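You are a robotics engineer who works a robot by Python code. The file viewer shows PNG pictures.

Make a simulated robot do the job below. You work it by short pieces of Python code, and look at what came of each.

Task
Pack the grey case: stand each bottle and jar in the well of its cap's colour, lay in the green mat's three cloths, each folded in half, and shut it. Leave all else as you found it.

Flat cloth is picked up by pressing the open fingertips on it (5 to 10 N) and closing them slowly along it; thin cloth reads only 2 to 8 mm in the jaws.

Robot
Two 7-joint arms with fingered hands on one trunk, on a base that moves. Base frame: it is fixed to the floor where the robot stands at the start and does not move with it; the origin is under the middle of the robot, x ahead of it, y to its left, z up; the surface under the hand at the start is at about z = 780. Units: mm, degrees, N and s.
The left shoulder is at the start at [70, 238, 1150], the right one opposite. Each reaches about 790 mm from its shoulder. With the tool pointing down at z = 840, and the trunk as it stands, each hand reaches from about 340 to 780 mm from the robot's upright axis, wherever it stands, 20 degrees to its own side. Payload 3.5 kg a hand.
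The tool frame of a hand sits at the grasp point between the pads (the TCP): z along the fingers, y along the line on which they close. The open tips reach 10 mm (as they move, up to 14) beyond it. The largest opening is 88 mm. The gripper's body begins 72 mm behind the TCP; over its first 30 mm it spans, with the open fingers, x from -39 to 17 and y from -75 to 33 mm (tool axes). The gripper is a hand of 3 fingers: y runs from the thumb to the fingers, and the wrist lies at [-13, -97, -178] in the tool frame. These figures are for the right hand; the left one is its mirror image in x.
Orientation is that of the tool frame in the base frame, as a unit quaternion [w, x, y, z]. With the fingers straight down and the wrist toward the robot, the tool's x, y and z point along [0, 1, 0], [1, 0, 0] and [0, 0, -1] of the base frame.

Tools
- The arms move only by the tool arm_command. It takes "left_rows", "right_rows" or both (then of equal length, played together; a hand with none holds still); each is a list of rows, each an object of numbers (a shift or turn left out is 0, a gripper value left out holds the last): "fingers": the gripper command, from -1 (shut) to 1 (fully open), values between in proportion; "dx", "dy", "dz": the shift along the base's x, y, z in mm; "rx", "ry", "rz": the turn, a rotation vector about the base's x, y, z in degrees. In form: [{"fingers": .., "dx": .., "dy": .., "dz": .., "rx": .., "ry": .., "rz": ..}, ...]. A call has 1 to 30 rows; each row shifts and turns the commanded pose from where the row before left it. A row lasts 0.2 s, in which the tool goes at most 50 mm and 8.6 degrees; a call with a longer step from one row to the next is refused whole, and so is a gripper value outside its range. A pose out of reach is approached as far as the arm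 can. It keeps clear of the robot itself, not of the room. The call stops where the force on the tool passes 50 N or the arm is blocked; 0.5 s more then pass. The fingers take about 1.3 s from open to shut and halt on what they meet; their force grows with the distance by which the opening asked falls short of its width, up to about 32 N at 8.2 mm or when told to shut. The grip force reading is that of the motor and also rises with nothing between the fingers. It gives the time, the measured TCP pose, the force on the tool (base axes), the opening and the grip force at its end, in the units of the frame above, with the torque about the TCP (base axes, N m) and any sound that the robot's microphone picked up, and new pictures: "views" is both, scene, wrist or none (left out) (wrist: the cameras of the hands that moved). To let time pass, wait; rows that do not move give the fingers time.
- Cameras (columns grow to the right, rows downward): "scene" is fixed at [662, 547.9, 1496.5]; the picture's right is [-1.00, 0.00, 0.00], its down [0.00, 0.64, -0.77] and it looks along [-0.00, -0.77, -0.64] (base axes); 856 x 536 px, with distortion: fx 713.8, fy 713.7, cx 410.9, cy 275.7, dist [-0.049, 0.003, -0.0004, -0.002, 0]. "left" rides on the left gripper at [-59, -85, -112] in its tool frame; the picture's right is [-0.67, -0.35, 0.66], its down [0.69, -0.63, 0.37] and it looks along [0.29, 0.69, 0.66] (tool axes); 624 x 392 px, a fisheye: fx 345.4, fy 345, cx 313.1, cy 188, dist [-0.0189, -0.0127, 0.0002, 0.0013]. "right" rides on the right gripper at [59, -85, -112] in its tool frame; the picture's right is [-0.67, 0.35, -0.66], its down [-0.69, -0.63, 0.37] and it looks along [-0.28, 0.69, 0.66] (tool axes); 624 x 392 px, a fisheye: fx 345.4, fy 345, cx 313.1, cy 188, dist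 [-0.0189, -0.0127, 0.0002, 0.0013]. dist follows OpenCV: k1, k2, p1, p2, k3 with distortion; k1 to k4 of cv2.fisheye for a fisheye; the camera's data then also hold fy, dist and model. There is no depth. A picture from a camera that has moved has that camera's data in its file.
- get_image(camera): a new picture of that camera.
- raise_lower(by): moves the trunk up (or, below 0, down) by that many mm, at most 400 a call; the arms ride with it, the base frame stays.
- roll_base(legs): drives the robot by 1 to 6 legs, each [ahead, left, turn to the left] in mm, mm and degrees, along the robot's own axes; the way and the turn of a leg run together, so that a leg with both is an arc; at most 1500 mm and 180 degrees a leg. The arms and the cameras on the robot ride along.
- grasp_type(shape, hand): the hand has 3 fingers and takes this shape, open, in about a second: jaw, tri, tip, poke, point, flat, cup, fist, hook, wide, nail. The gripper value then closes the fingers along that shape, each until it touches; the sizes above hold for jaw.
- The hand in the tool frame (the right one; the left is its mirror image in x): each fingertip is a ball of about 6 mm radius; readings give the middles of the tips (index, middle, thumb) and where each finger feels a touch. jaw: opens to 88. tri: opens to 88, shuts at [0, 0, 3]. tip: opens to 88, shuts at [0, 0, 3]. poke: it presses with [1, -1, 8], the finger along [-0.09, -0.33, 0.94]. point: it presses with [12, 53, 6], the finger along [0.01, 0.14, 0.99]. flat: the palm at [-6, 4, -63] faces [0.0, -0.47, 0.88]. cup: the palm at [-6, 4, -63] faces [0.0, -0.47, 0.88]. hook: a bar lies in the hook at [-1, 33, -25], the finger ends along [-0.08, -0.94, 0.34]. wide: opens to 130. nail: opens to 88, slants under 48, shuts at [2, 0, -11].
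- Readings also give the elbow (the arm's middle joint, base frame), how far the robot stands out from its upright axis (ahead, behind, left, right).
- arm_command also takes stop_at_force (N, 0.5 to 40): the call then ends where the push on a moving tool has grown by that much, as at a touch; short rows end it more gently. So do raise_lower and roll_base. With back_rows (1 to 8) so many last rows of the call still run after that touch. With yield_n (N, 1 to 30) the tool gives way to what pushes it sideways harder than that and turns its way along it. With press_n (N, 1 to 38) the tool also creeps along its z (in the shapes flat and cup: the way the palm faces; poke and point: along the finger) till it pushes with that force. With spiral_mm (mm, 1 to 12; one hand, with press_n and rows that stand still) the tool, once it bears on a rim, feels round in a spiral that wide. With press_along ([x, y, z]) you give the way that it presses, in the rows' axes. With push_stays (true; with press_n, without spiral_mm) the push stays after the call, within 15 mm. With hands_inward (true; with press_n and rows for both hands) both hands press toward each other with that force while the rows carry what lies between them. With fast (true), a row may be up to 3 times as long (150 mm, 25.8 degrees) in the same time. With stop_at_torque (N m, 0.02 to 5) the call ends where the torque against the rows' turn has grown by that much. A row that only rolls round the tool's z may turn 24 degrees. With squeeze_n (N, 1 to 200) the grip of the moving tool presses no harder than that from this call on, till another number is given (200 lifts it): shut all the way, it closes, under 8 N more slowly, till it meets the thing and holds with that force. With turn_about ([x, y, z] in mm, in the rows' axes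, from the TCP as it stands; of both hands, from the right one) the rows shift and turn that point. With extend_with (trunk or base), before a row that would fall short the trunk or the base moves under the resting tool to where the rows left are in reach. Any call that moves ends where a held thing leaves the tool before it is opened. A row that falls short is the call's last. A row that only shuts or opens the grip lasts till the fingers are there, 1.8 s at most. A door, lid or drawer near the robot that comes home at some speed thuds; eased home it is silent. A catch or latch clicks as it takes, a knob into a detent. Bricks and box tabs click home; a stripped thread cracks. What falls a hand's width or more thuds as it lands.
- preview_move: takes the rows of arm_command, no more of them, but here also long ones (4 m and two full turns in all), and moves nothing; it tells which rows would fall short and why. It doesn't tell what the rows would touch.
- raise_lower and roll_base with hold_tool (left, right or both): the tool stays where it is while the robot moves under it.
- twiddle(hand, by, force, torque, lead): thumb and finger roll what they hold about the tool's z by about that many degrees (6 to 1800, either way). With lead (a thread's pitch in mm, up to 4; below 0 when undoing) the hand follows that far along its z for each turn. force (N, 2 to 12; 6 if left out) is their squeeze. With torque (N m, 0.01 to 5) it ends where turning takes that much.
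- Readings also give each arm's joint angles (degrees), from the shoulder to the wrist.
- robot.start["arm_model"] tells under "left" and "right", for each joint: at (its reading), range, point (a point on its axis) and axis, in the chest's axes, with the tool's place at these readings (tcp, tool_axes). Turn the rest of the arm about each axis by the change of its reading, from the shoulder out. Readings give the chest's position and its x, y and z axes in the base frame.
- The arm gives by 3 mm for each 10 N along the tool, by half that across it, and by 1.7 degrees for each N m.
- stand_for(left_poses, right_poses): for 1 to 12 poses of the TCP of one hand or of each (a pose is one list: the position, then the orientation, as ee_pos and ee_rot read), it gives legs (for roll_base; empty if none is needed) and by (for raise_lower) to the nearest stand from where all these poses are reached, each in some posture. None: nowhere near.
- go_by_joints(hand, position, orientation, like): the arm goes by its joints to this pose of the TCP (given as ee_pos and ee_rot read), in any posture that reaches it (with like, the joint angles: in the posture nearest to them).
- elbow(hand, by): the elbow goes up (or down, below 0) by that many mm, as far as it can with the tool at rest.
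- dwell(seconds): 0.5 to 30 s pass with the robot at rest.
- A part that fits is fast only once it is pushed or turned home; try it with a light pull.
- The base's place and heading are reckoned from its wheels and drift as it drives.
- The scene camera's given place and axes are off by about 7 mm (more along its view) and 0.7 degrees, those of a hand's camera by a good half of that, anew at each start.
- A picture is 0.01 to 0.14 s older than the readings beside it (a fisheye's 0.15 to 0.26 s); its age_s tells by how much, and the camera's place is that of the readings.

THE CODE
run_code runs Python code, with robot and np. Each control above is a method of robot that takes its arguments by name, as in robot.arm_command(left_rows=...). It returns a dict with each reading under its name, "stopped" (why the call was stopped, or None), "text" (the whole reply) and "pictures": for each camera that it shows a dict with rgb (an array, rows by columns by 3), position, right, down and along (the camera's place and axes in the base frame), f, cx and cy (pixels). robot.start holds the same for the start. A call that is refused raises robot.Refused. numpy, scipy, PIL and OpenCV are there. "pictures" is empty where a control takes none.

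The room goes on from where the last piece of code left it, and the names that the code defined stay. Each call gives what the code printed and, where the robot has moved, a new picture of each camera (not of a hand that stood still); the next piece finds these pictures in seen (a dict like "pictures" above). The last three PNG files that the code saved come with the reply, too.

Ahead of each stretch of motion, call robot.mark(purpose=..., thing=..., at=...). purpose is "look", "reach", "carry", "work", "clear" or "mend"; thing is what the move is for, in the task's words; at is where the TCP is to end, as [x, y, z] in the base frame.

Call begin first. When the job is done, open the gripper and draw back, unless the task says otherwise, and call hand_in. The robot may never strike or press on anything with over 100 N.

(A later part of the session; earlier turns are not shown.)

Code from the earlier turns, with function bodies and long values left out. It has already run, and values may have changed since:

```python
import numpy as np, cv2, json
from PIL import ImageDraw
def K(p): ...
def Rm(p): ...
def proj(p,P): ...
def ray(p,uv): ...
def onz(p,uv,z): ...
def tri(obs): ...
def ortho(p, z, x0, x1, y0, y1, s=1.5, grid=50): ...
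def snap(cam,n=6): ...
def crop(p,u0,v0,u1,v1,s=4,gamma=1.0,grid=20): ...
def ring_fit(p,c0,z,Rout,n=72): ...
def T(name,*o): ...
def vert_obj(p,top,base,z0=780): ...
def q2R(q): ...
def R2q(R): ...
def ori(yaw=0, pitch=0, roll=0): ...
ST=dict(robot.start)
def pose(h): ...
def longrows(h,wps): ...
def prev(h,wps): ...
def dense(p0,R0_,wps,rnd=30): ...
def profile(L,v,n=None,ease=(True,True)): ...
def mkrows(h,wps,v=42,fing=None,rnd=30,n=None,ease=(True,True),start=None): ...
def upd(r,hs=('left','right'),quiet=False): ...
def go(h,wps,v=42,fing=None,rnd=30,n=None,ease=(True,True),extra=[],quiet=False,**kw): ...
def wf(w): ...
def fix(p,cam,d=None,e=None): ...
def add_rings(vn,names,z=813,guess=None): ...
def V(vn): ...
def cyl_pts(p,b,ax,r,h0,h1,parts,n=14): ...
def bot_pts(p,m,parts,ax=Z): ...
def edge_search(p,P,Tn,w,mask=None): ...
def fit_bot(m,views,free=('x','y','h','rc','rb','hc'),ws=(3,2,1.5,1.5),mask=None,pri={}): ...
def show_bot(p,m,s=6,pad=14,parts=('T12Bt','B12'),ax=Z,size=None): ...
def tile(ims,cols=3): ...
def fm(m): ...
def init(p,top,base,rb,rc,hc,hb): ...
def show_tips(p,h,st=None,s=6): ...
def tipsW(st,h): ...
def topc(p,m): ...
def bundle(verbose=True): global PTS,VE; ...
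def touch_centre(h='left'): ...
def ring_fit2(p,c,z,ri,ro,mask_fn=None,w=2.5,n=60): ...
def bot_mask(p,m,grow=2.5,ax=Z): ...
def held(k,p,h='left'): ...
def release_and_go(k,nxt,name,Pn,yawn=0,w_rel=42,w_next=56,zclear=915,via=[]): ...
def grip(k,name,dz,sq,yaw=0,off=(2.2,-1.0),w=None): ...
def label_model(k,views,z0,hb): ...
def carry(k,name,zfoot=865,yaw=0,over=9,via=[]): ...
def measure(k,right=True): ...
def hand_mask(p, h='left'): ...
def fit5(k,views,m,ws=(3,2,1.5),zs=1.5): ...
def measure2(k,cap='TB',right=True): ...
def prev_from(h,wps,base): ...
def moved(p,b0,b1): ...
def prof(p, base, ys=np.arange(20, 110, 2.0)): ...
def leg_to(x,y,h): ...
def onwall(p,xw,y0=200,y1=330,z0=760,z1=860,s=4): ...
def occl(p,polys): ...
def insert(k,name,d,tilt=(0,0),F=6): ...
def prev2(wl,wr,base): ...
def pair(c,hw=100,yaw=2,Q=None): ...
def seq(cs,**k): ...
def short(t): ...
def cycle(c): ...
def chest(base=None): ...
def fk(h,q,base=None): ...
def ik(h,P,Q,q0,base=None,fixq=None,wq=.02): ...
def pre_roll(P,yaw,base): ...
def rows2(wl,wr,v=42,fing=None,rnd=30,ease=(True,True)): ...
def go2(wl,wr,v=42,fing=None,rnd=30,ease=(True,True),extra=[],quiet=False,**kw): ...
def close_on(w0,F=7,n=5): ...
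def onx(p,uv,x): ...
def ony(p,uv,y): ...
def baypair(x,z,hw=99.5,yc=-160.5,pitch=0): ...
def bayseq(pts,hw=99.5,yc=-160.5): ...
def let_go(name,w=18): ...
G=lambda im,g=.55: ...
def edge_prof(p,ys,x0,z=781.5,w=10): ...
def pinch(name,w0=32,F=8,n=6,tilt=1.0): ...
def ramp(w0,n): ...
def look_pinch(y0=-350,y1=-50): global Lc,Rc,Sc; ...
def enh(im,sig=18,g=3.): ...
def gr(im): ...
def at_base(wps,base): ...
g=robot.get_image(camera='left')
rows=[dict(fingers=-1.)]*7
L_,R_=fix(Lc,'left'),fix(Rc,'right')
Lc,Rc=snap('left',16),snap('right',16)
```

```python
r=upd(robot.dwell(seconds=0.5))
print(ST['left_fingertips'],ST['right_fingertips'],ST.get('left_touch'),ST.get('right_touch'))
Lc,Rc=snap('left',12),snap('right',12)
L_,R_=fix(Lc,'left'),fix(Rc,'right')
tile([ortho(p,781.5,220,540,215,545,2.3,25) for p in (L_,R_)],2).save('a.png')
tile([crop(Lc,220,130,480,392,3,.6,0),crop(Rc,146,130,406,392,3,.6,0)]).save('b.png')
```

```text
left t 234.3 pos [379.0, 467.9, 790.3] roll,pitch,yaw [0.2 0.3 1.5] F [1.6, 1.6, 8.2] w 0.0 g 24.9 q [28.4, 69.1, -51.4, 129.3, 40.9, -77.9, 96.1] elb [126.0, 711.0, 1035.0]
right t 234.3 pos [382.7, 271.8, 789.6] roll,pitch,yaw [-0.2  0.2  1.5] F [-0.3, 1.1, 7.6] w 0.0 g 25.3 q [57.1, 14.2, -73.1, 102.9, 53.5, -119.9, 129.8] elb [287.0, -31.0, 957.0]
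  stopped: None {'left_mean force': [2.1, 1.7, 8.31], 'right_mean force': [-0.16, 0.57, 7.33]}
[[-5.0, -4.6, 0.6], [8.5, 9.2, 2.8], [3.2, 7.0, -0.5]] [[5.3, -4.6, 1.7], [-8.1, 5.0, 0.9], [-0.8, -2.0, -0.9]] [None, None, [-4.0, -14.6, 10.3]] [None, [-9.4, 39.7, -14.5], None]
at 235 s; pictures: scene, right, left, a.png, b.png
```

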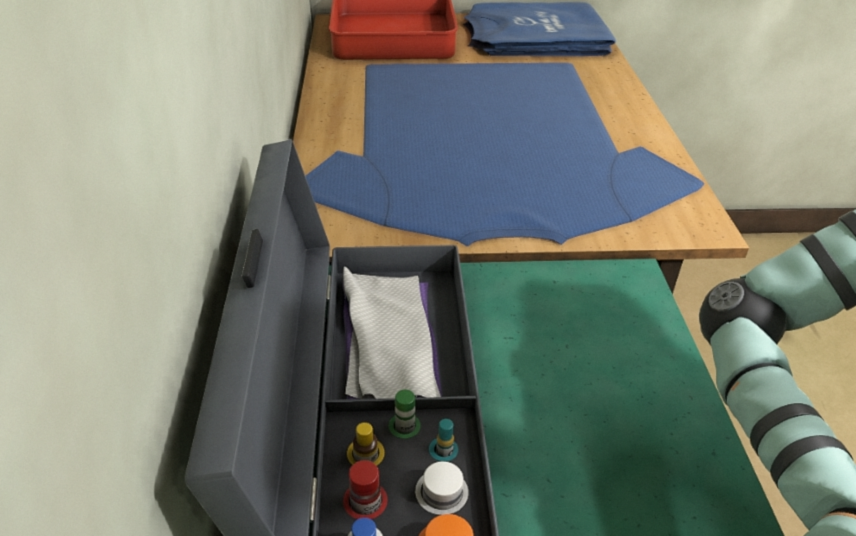

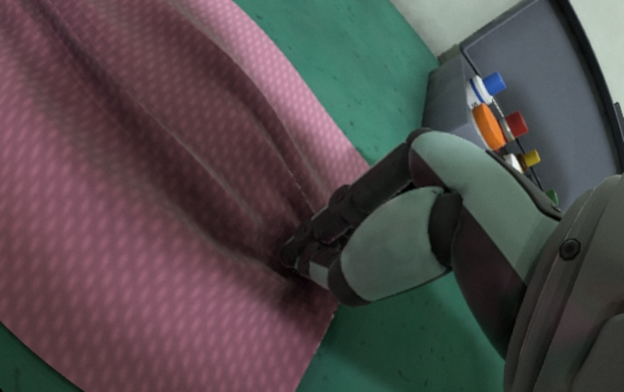

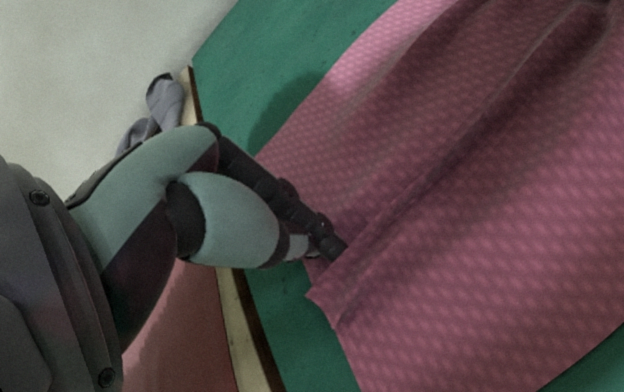

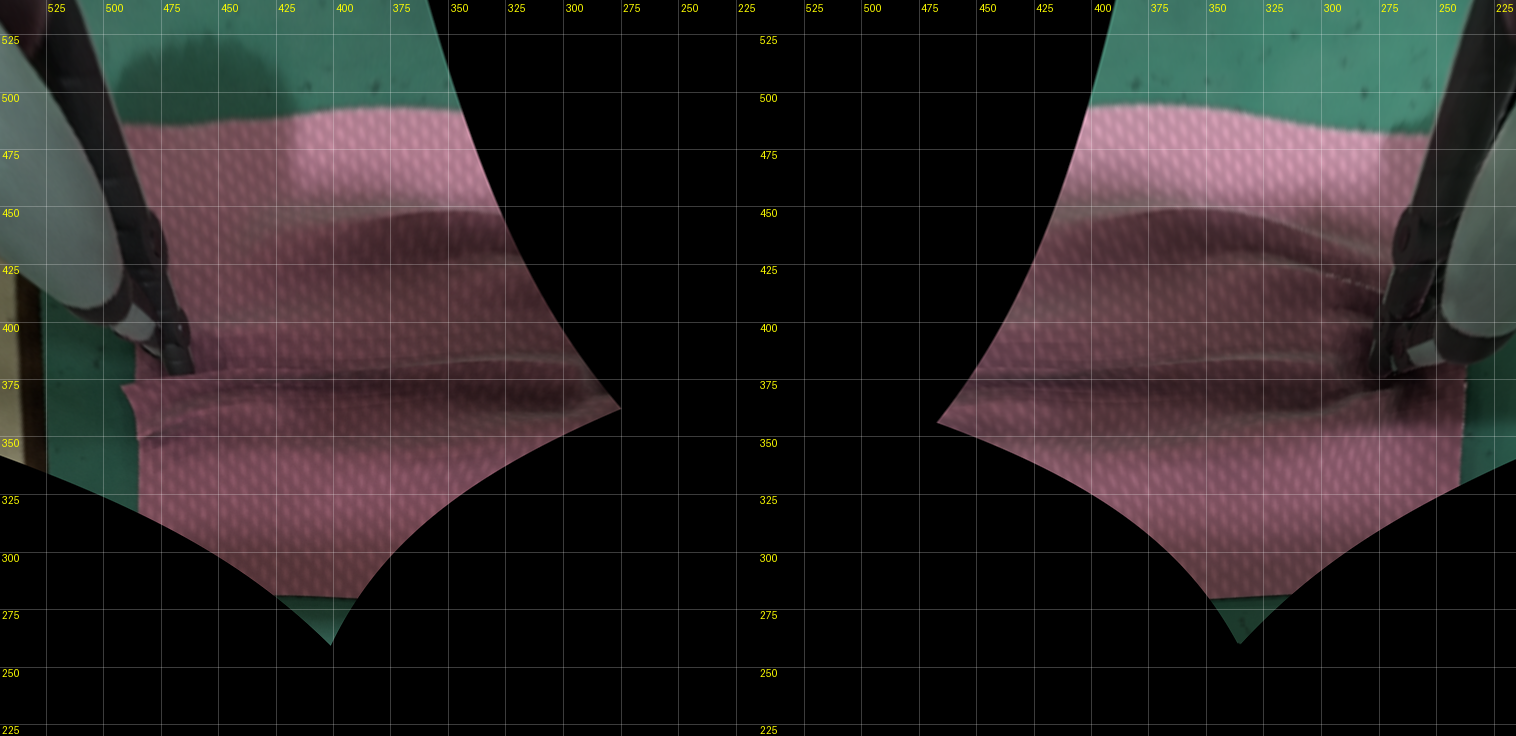

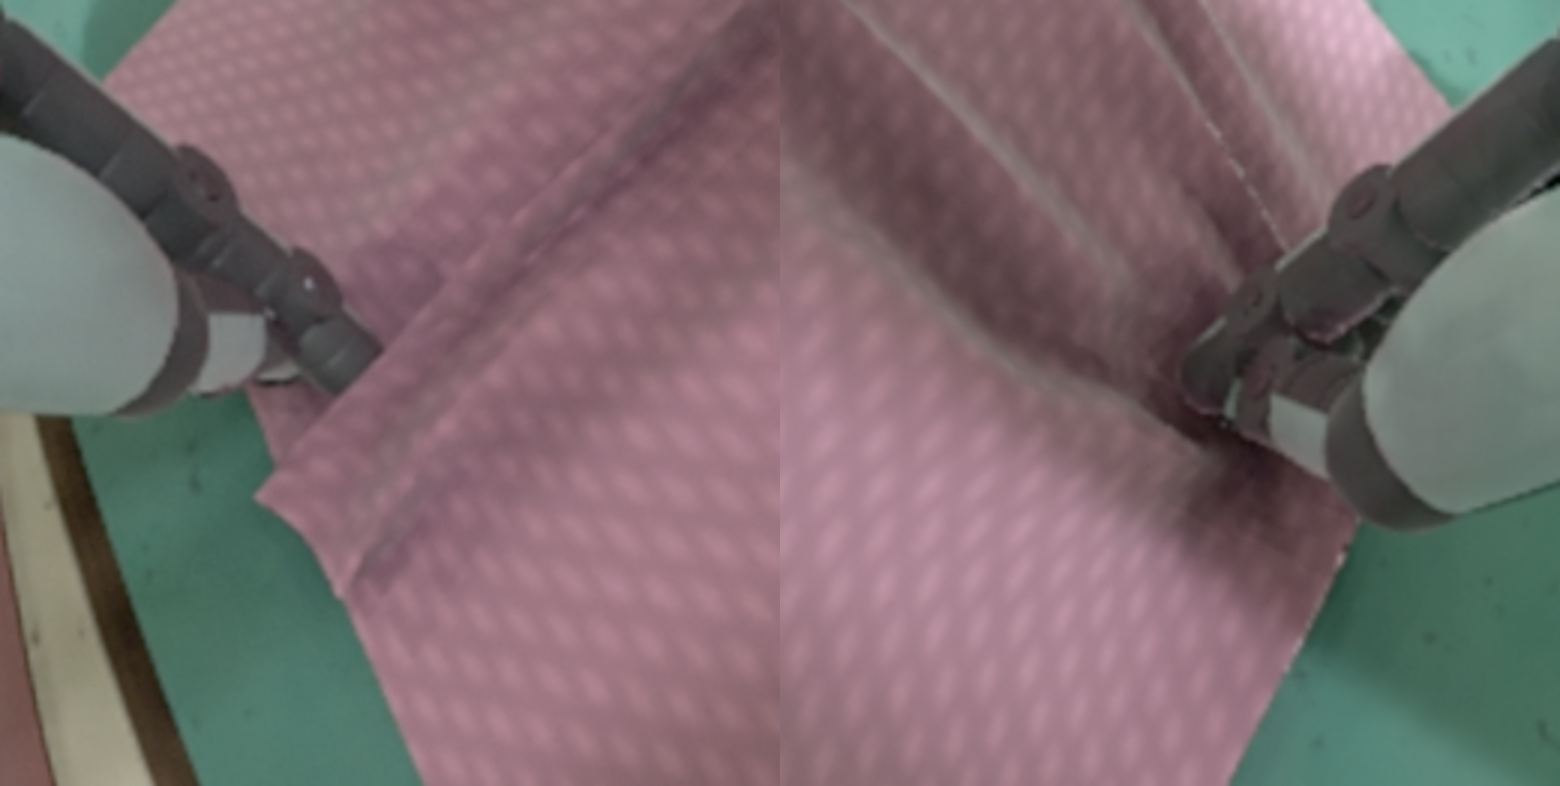

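```python
robot.mark(purpose='carry',thing='pink cloth',at=[379,468,825])
PL,QL=pose('left');PR,QR=pose('right')
r=go2([(PL+[0,0,36],QL)],[(PR+[0,0,37],QR)],v=10)
print(ST['left_fingertips'],ST['right_fingertips'])
Lc,Rc=snap('left',12),snap('right',12)
L_,R_=fix(Lc,'left'),fix(Rc,'right')
tile([ortho(p,781.5,220,540,215,545,2.3,25) for p in (L_,R_)],2).save('a.png')
tile([crop(Lc,220,130,480,392,3,.6,0),crop(Rc,146,130,406,392,3,.6,0)]).save('b.png')
```

```text
left t 237.1 pos [378.4, 467.8, 822.9] roll,pitch,yaw [-0.2 -0.   1.5] F [-0.5, 0.0, -0.7] w 0.0 g 24.5 q [30.6, 72.4, -48.9, 133.8, 47.8, -81.6, 97.4] elb [130.0, 717.0, 1055.0]
right t 237.1 pos [382.9, 271.7, 823.3] roll,pitch,yaw [-0.2  0.1  1.5] F [-1.3, 0.0, -0.7] w 0.0 g 25.2 q [57.3, 13.7, -68.3, 106.9, 59.4, -128.5, 131.6] elb [288.0, -28.0, 959.0]
  stopped: None {"left joints allow a turn about the tool's z of": [50.0, -50.0], "right joints allow a turn about the tool's z of": [20.0, -320.0]}
[[-2.9, -6.2, 0.0], [8.2, 7.9, 4.1], [3.8, 4.8, -0.8]] [[4.0, -10.0, -1.3], [-8.7, 8.5, 3.3], [-3.9, 0.6, -1.1]]
at 237 s; pictures: scene, right, left, a.png, b.png
```

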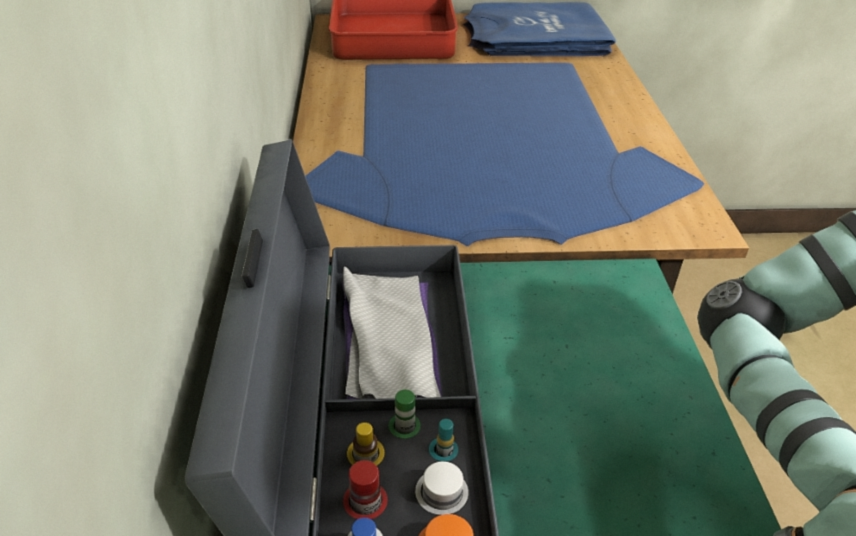

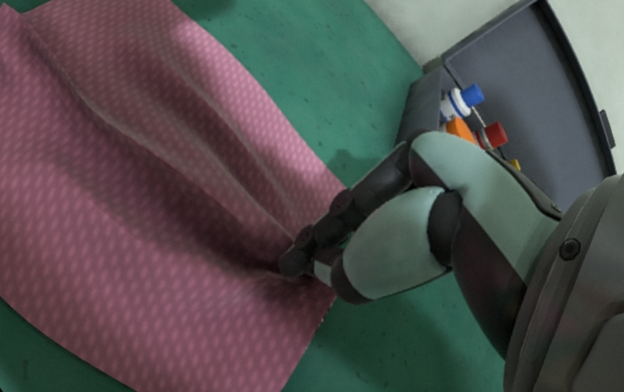

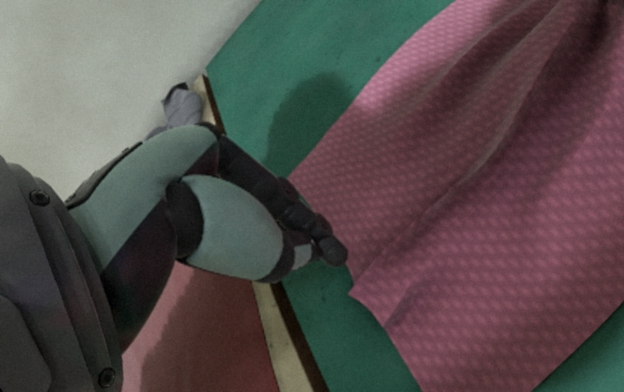

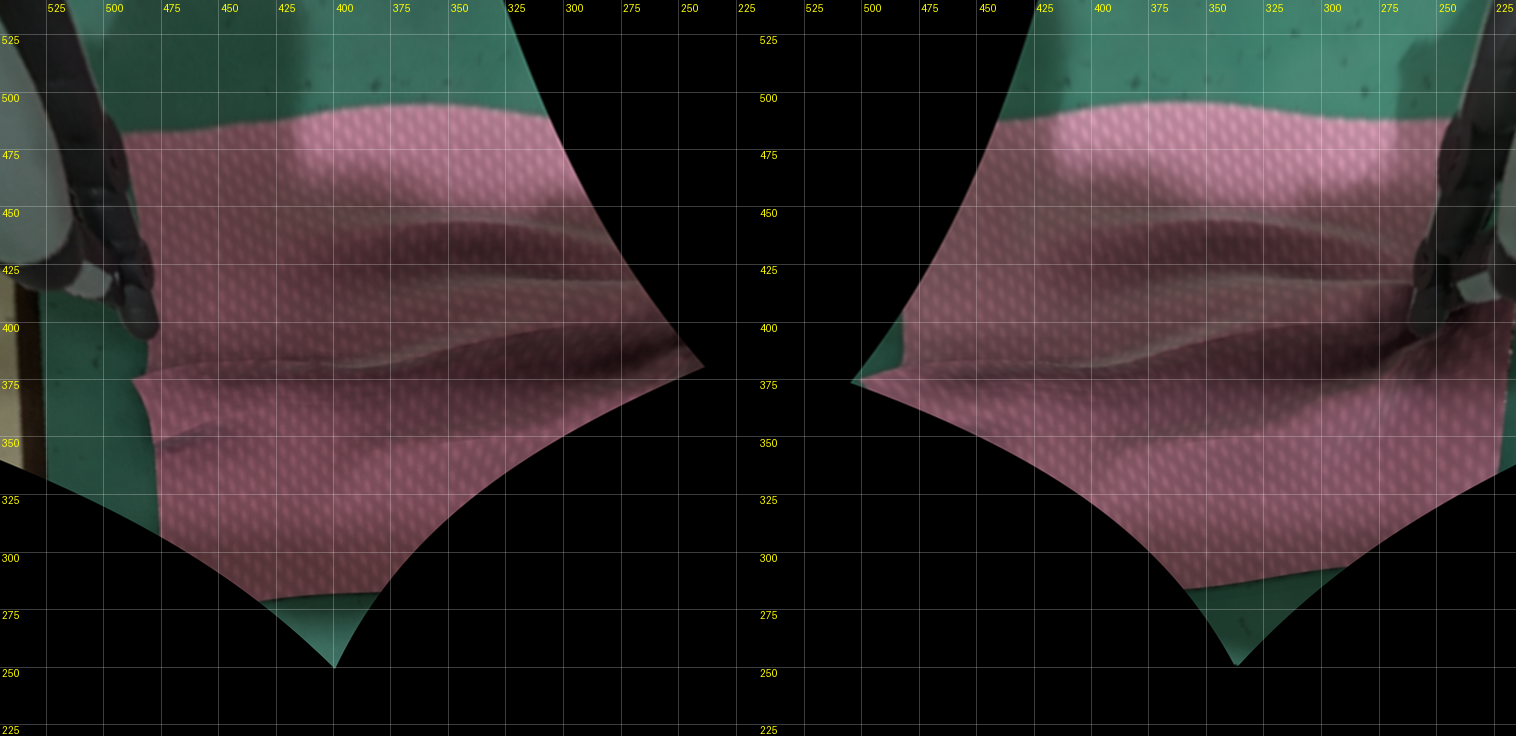

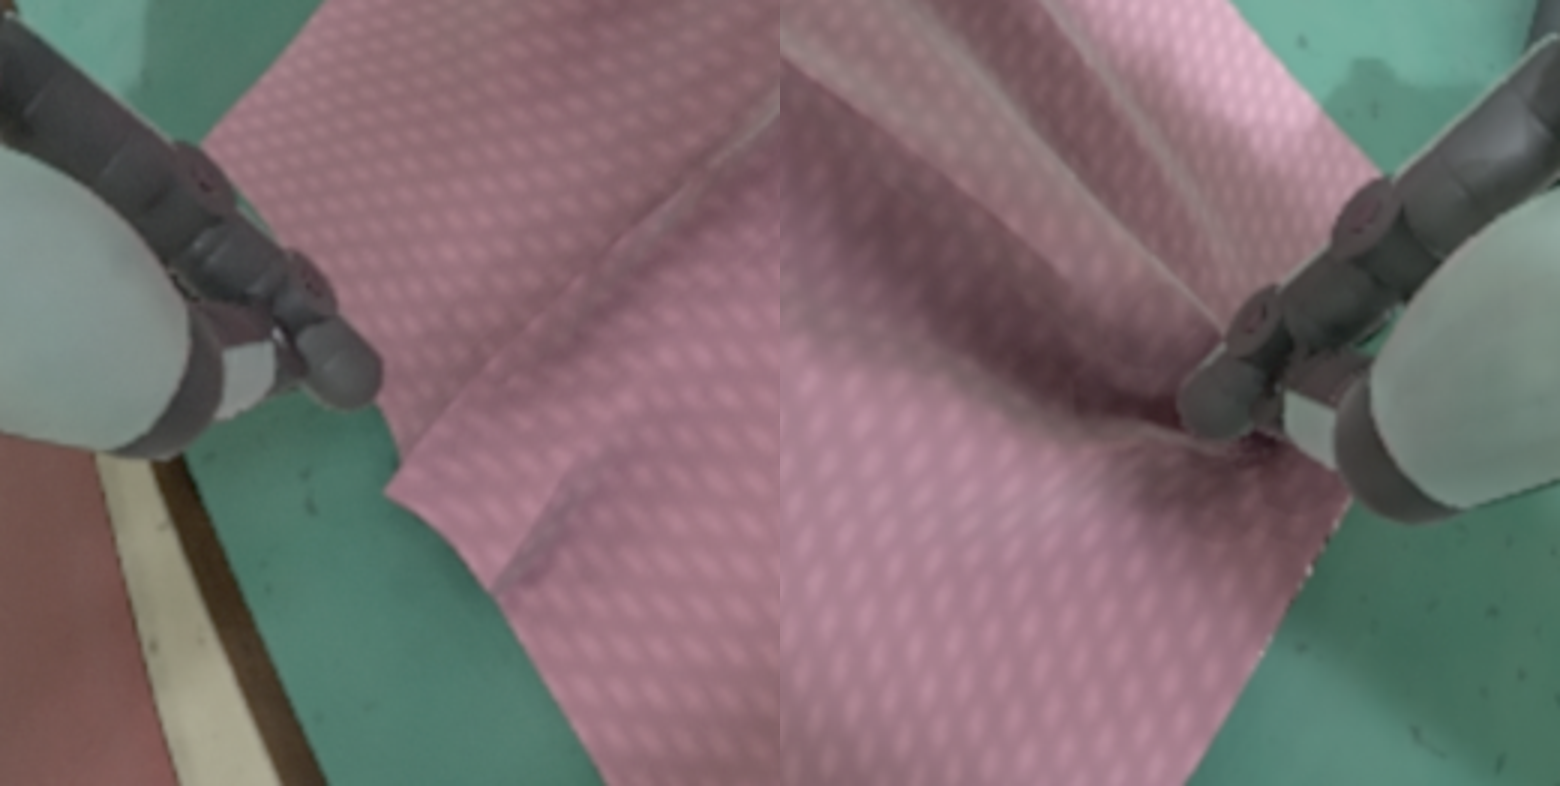

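```python
tile([crop(Lc,320,180,480,370,4,.6,10),crop(Rc,0,0,160,190,4,.6,10)]).save('b.png')
def gr2(im,x1,y1,s):
    dr=ImageDraw.Draw(im,'RGBA')
    for x in range(x1,x1-int(im.size[1]/s),-10): dr.line([(0,(x1-x)*s),(15,(x1-x)*s)],fill=(255,255,0)); dr.text((17,(x1-x)*s-5),str(x),fill=(255,255,0))
    for y in range(y1,y1-int(im.size[0]/s),-20): dr.text(((y1-y)*s,2),'|'+str(y),fill=(255,255,0))
    return im
tile([gr2(enh(ortho(p,781.5,270,500,360,500,5,0),g=4),500,500,5) for p in (L_,R_)]).save('a.png')
```

```text
at 237 s; pictures: b.png, a.png
```

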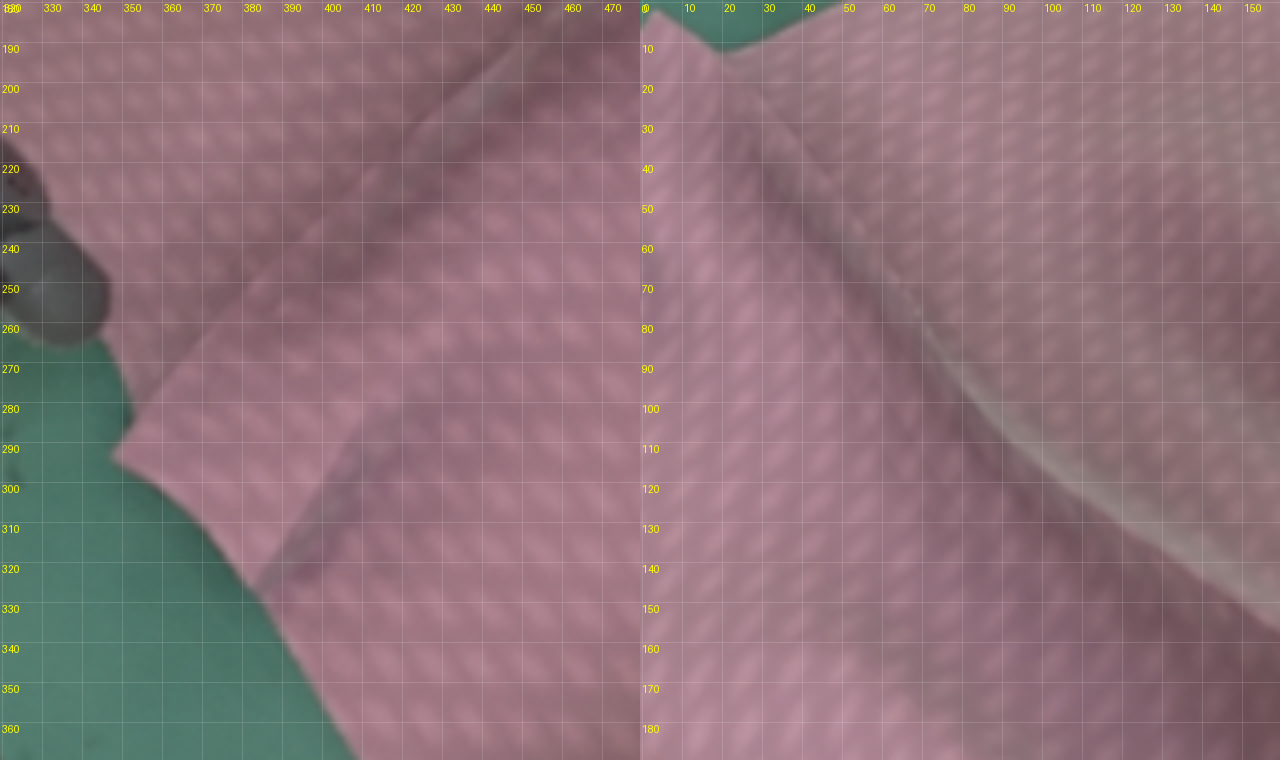

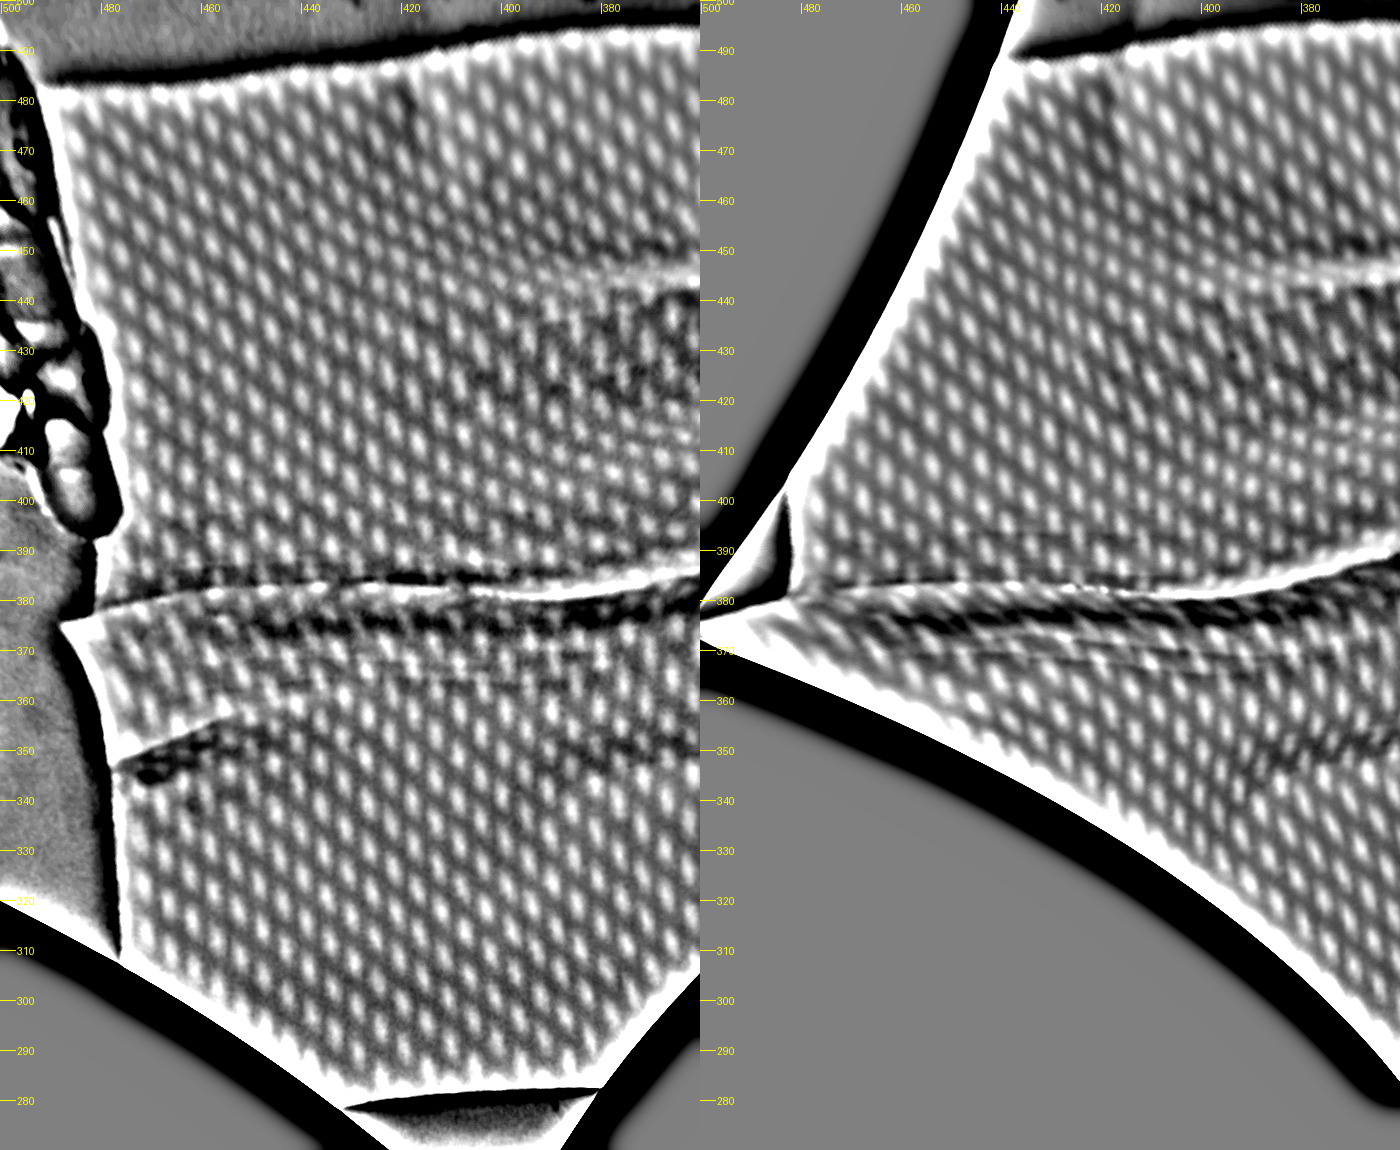

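```python
print(tri([(L_,(347,293.5)),(R_,(3,1.5))]))
print(L_['position'],R_['position'])
for z in (790,795,800): print(z,[np.round(onz(L_,uv,z)) for uv in ((347,293.5),(380,251),(420,215),(455,185))])
```

```text
(array([362.83396501, 475.78211794, 804.90819366]), [array([-0.1, -0.2]), array([-0.1,  0.1])])
[292.90891394 407.15533611 936.37891269] [294.69456551 331.00447333 937.90369993]
790 [array([371., 484., 790.]), array([378., 456., 790.]), array([378., 429., 790.]), array([377., 406., 790.])]
795 [array([368., 481., 795.]), array([375., 454., 795.]), array([375., 428., 795.]), array([375., 406., 795.])]
800 [array([365., 478., 800.]), array([372., 453., 800.]), array([373., 427., 800.]), array([372., 406., 800.])]
at 237 s; pictures: none, as the robot has not moved
```

```python
robot.mark(purpose='mend',thing='pink cloth',at=[370,451,792])
r=go('left',[(np.array([370,451,820.]),ori(1.5))],v=8,fing=wf(40))
print(ST['left_fingertips'])
r=go('left',[(np.array([370,451,791.6]),ori(1.5))],v=11)
print(ST['left_fingertips'])
Lc,Rc=snap('left',8),snap('right',8)
tile([crop(Lc,220,130,480,392,3,.6,0),crop(Rc,0,0,260,262,3,.6,0)]).save('b.png')
```

```text
left t 238.2 pos [369.7, 450.8, 819.6] roll,pitch,yaw [-0.2 -0.   1.5] F [0.2, 0.8, -1.0] w 38.1 g 0.1 q [30.5, 69.2, -50.0, 135.3, 47.1, -86.6, 100.2] elb [134.0, 710.0, 1040.0]
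  stopped: None {"left joints allow a turn about the tool's z of": [50.0, -40.0]}
[[-6.3, 25.6, 2.6], [9.3, 25.3, 4.1], [-0.4, -26.1, 2.7]]
left t 239.3 pos [369.3, 451.6, 791.5] roll,pitch,yaw [ 0.2 -0.1  1.9] F [-0.2, 0.2, 0.5] w 38.5 g 0.1 q [28.2, 66.3, -51.8, 131.8, 41.6, -84.5, 99.4] elb [129.0, 704.0, 1022.0]
  stopped: None {"left joints allow a turn about the tool's z of": [50.0, -50.0]}
[[-6.3, 25.6, 2.6], [9.3, 25.3, 4.1], [-0.4, -26.1, 2.7]]
at 239 s; pictures: scene, left, b.png
```

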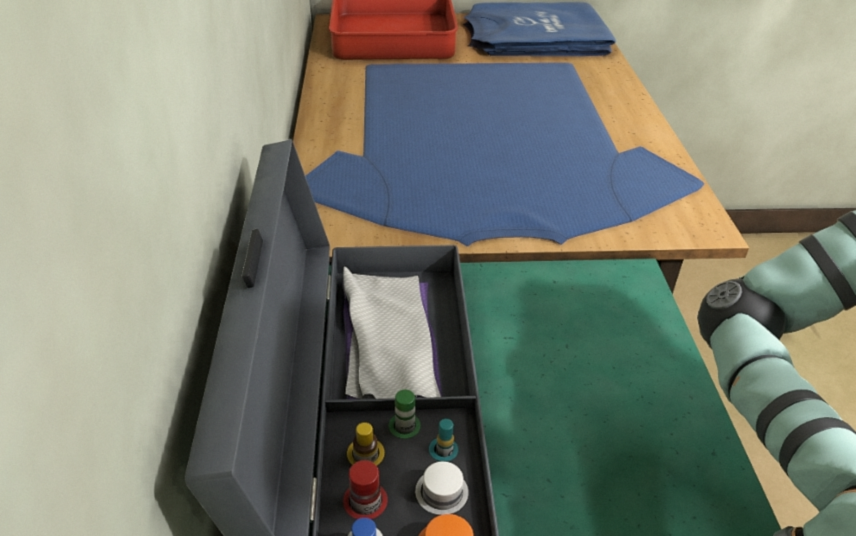

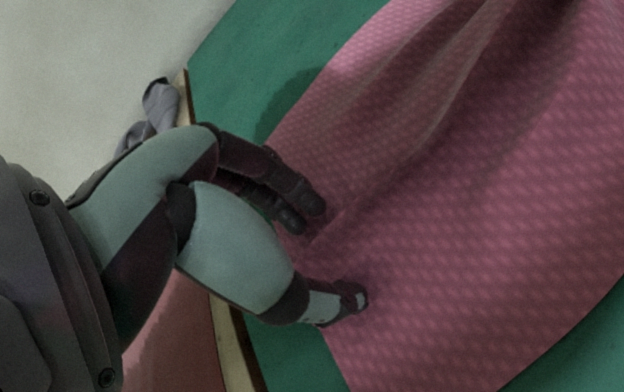

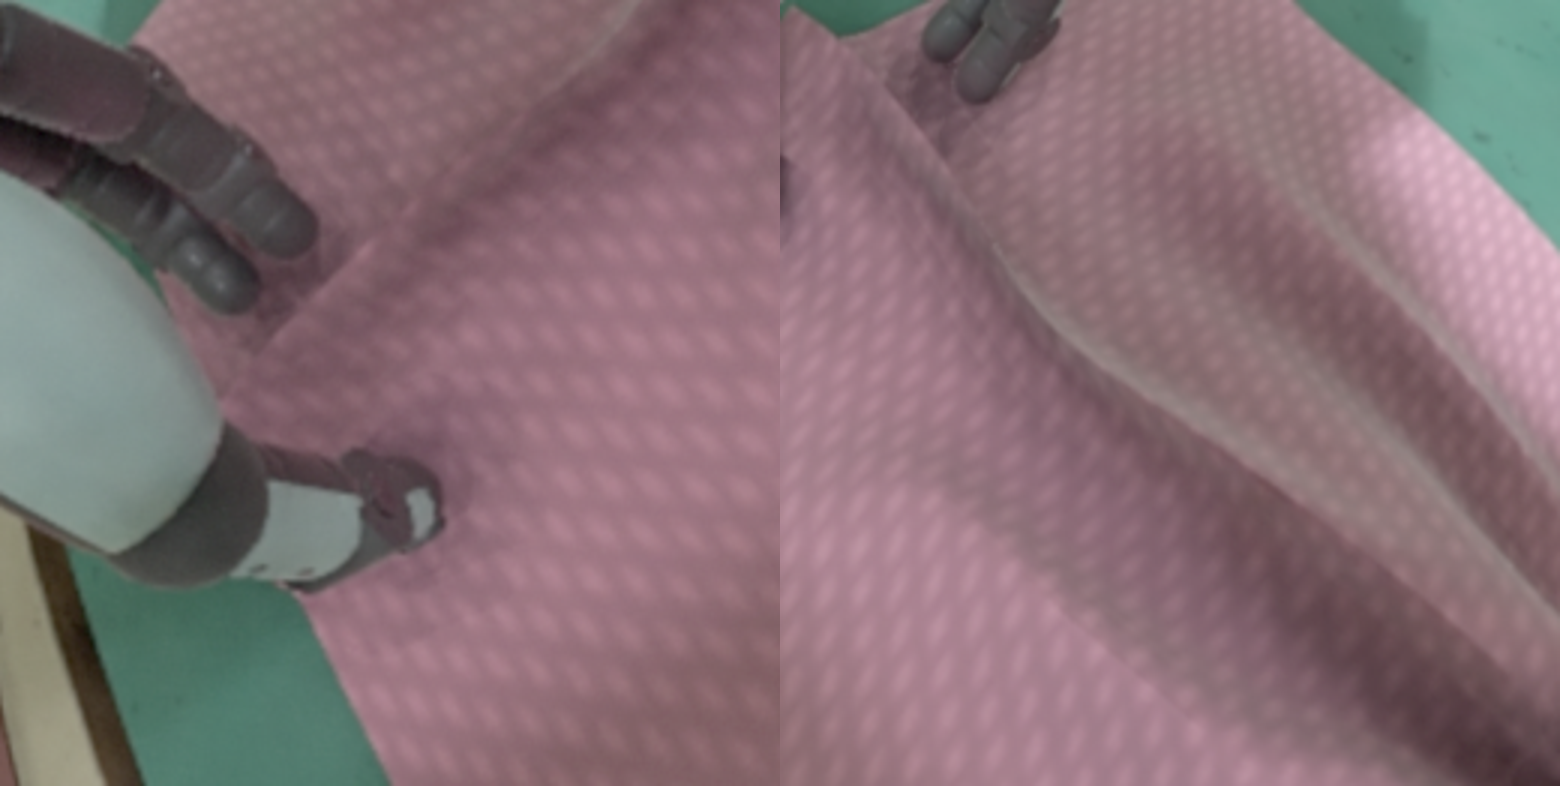

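```python
rows=[dict(dx=-2.,fingers=-1.),dict(dx=-2.),dict(dx=0.),dict(dx=0.),dict(dx=0.)]
r=upd(robot.arm_command(left_rows=rows,squeeze_n=12),('left',))
print(ST['left_fingertips'])
Lc,Rc=snap('left',8),snap('right',8)
tile([crop(Lc,220,130,480,392,3,.6,0),crop(Rc,0,0,260,262,3,.6,0)]).save('b.png')
```

```text
left t 240.8 pos [365.5, 451.1, 791.5] roll,pitch,yaw [ 0.3 -0.2  1.9] F [-0.2, 0.9, -0.4] w 4.8 g 0.1 q [27.7, 66.5, -51.8, 132.4, 41.2, -84.8, 99.8] elb [127.0, 705.0, 1022.0]
  stopped: None {'left_mean force': [0.07, 0.87, -0.18], 'right_mean force': [-1.56, 2.0, -1.28], "left joints allow a turn about the tool's z of": [50.0, -50.0]}
[[-5.3, 9.8, 3.3], [9.3, 5.1, 2.9], [-0.8, -9.9, 3.7]]
at 241 s; pictures: scene, left, b.png
```

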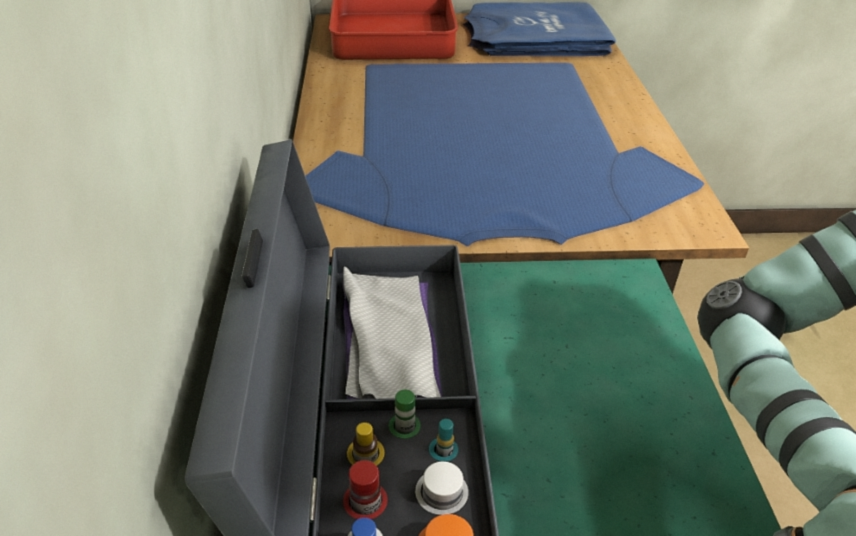

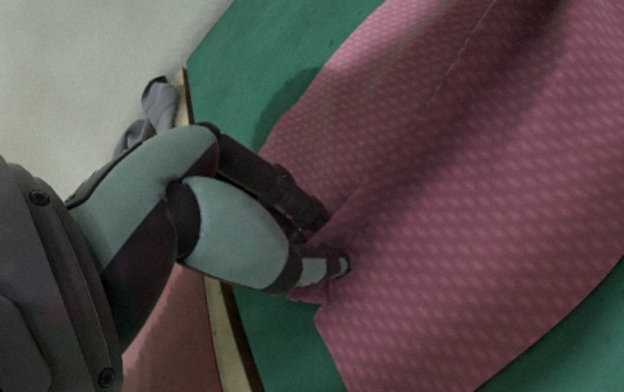

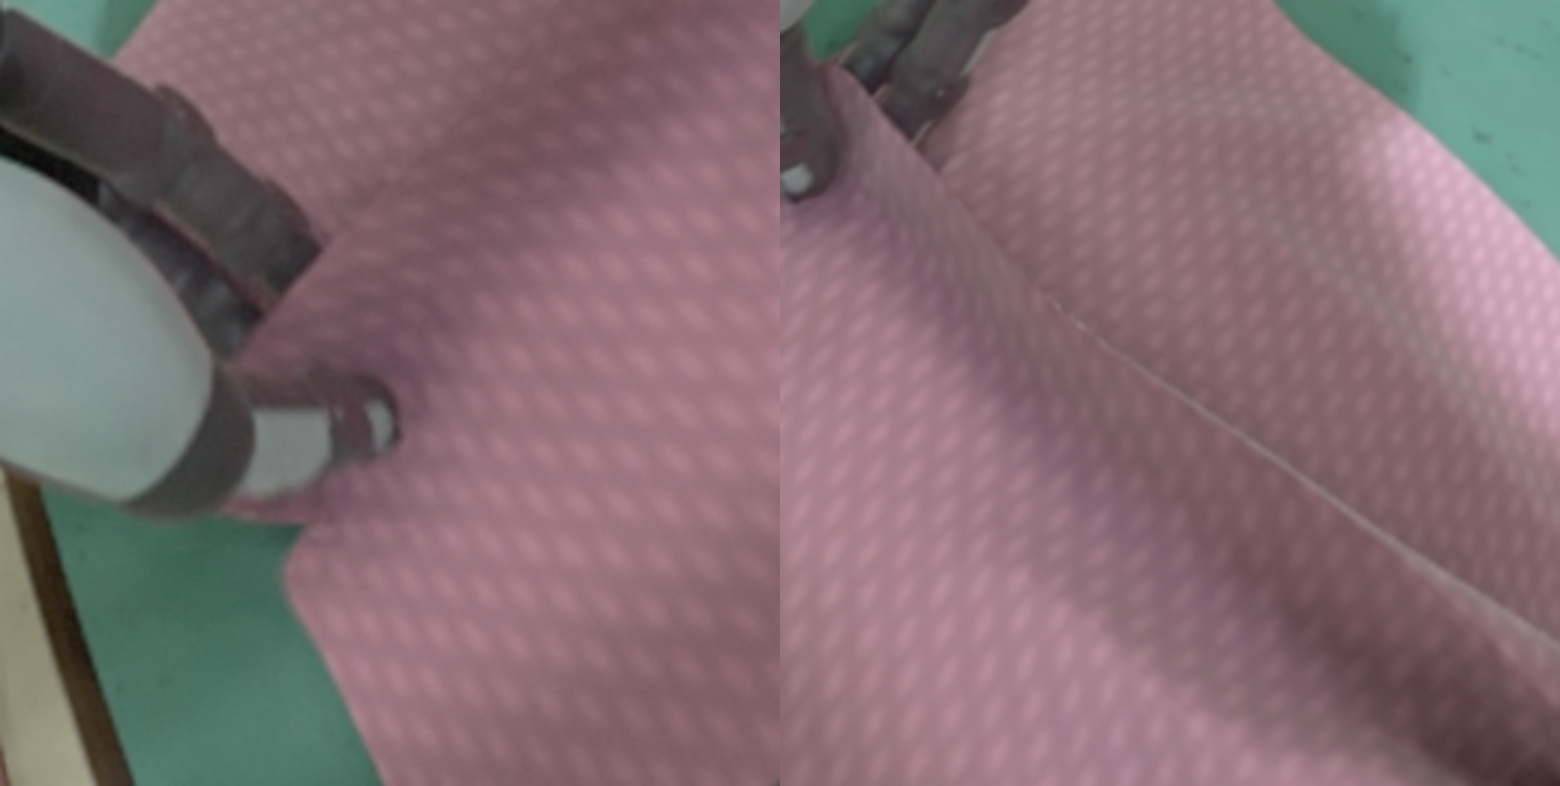

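```python
robot.mark(purpose='carry',thing='pink cloth',at=[376,458,826])
rows=[dict(fingers=-1.)]+mkrows('left',[(np.array([376,458,826.]),ori(1.5))],v=12,fing=-1.)
r=upd(robot.arm_command(left_rows=rows),('left','right'))
print(ST['left_fingertips'])
Lc,Rc=snap('left',8),snap('right',8)
L_,R_=fix(Lc,'left'),fix(Rc,'right')
tile([ortho(p,781.5,220,540,215,545,2.3,25) for p in (L_,R_)],2).save('a.png')
```

```text
left t 242.8 pos [376.1, 458.1, 826.0] roll,pitch,yaw [0.2 0.2 1.5] F [-0.7, 0.3, -0.6] w 0.0 g 12.0 q [31.8, 71.1, -49.8, 135.0, 48.3, -85.0, 99.5] elb [136.0, 714.0, 1050.0]
right t 242.8 pos [383.0, 271.7, 823.1] roll,pitch,yaw [-0.2 -0.   1.3] F [-2.5, 1.2, -0.3] w 0.0 g 24.9 q [57.3, 13.7, -68.3, 106.9, 59.5, -128.6, 131.6] elb [288.0, -28.0, 958.0]
  stopped: None {"left joints allow a turn about the tool's z of": [50.0, -40.0]}
[[-7.2, 4.5, 4.2], [8.7, 1.2, 5.0], [-0.2, -6.1, 4.6]]
at 243 s; pictures: scene, left, a.png
```

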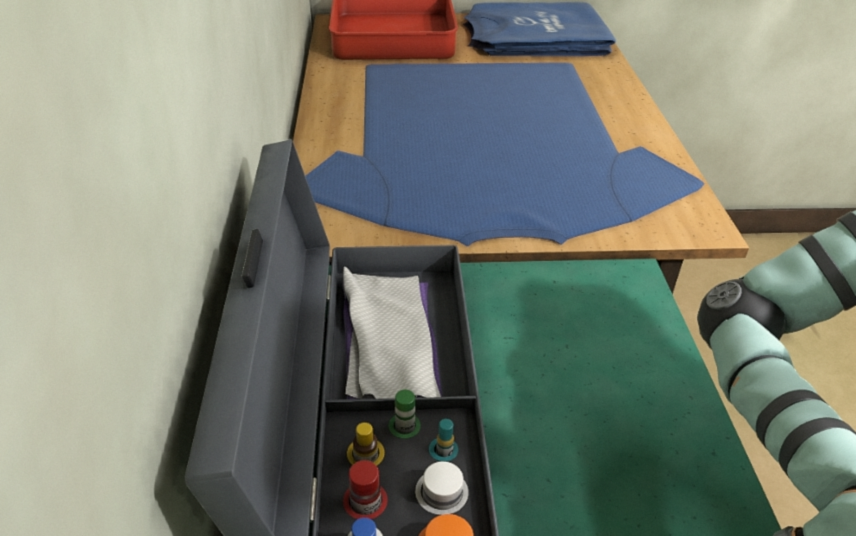

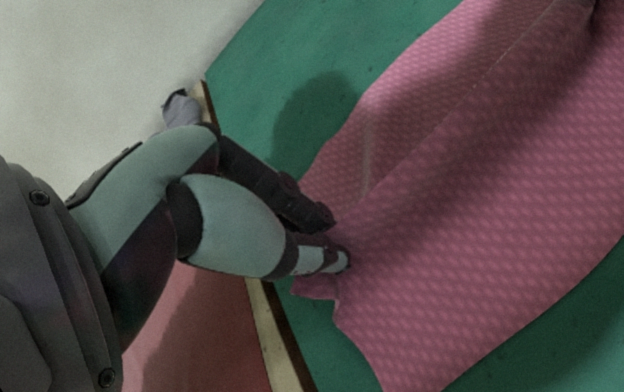

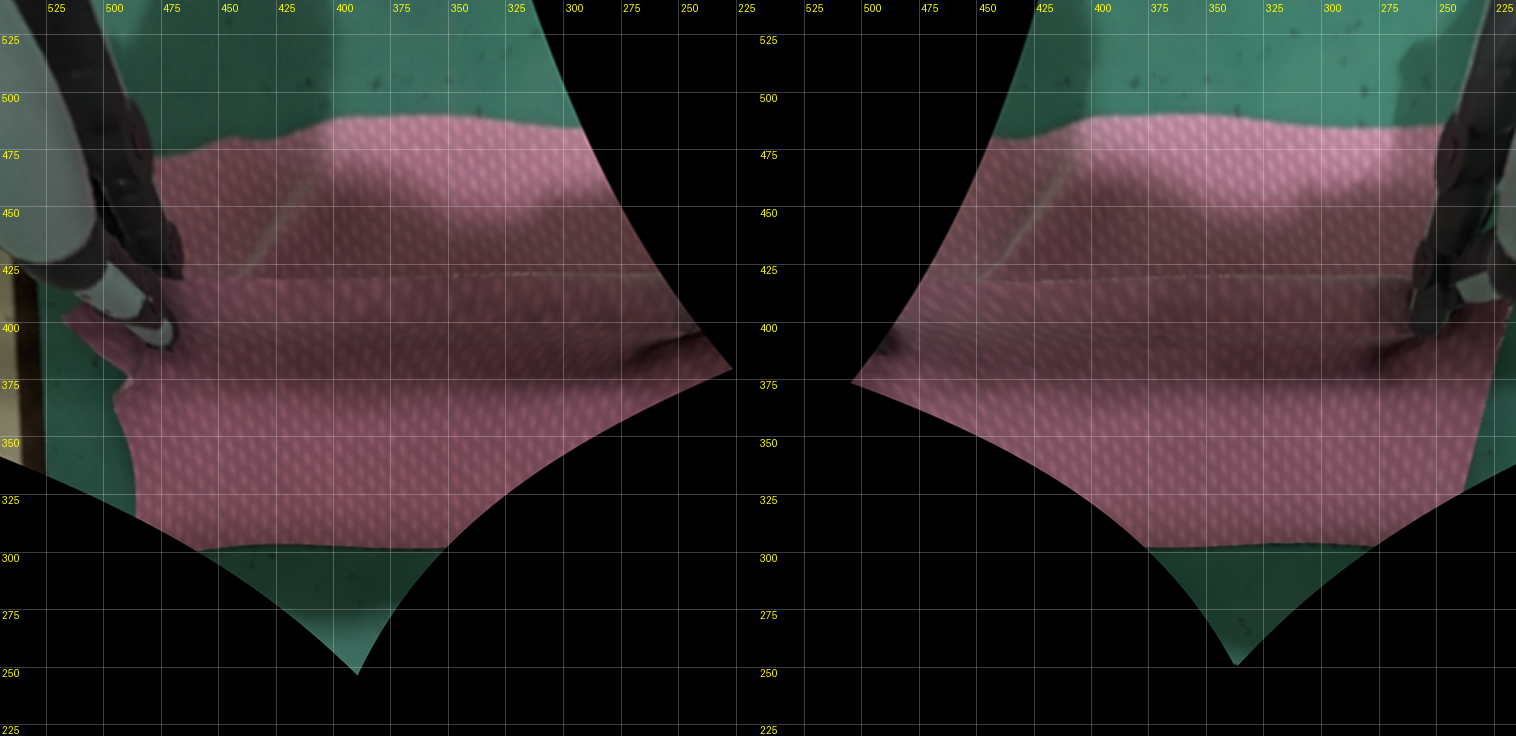

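```python
robot.mark(purpose='carry',thing='pink cloth',at=[425,452,955])
wl=[(np.array([386,462,885.]),ori(1.5)),(np.array([425,452,955.]),ori(1.5))]
wr=[(np.array([391,272,885.]),ori(1.5)),(np.array([430,261,955.]),ori(1.5))]
print(prev2(wl,wr,ST['robot x, y, heading']))
r=go2(wl,wr,v=18,rnd=40)
print(ST['left_fingertips'],ST['right_fingertips'])
Lc,Rc=snap('left',8),snap('right',8)
tile([crop(Lc,240,0,624,392,2,.65,20),crop(Rc,0,0,384,392,2,.65,20)]).save('b.png')
```

```text
every row is in reach
left t 245.1 pos [425.8, 452.1, 955.2] roll,pitch,yaw [-0.4  0.2  1.5] F [-0.1, -0.8, -0.7] w 0.0 g 11.6 q [52.0, 76.1, -42.0, 133.9, 79.5, -95.2, 98.2] elb [181.0, 710.0, 1118.0]
right t 245.1 pos [430.4, 261.2, 955.1] roll,pitch,yaw [ 0.1 -0.1  1.6] F [-1.1, 4.0, -1.6] w 0.0 g 25.1 q [71.7, 17.4, -54.3, 109.3, 86.8, -143.8, 136.6] elb [336.0, -25.0, 1034.0]
  stopped: None {"left joints allow a turn about the tool's z of": [140.0, -40.0], "right joints allow a turn about the tool's z of": [20.0, -170.0]}
[[-7.2, 4.5, 4.2], [8.7, 1.2, 5.0], [-1.0, -5.4, 4.3]] [[4.0, -11.7, -2.2], [-9.1, 8.9, 3.6], [-4.4, 1.1, -2.4]]
at 245 s; pictures: scene, right, left, b.png
```

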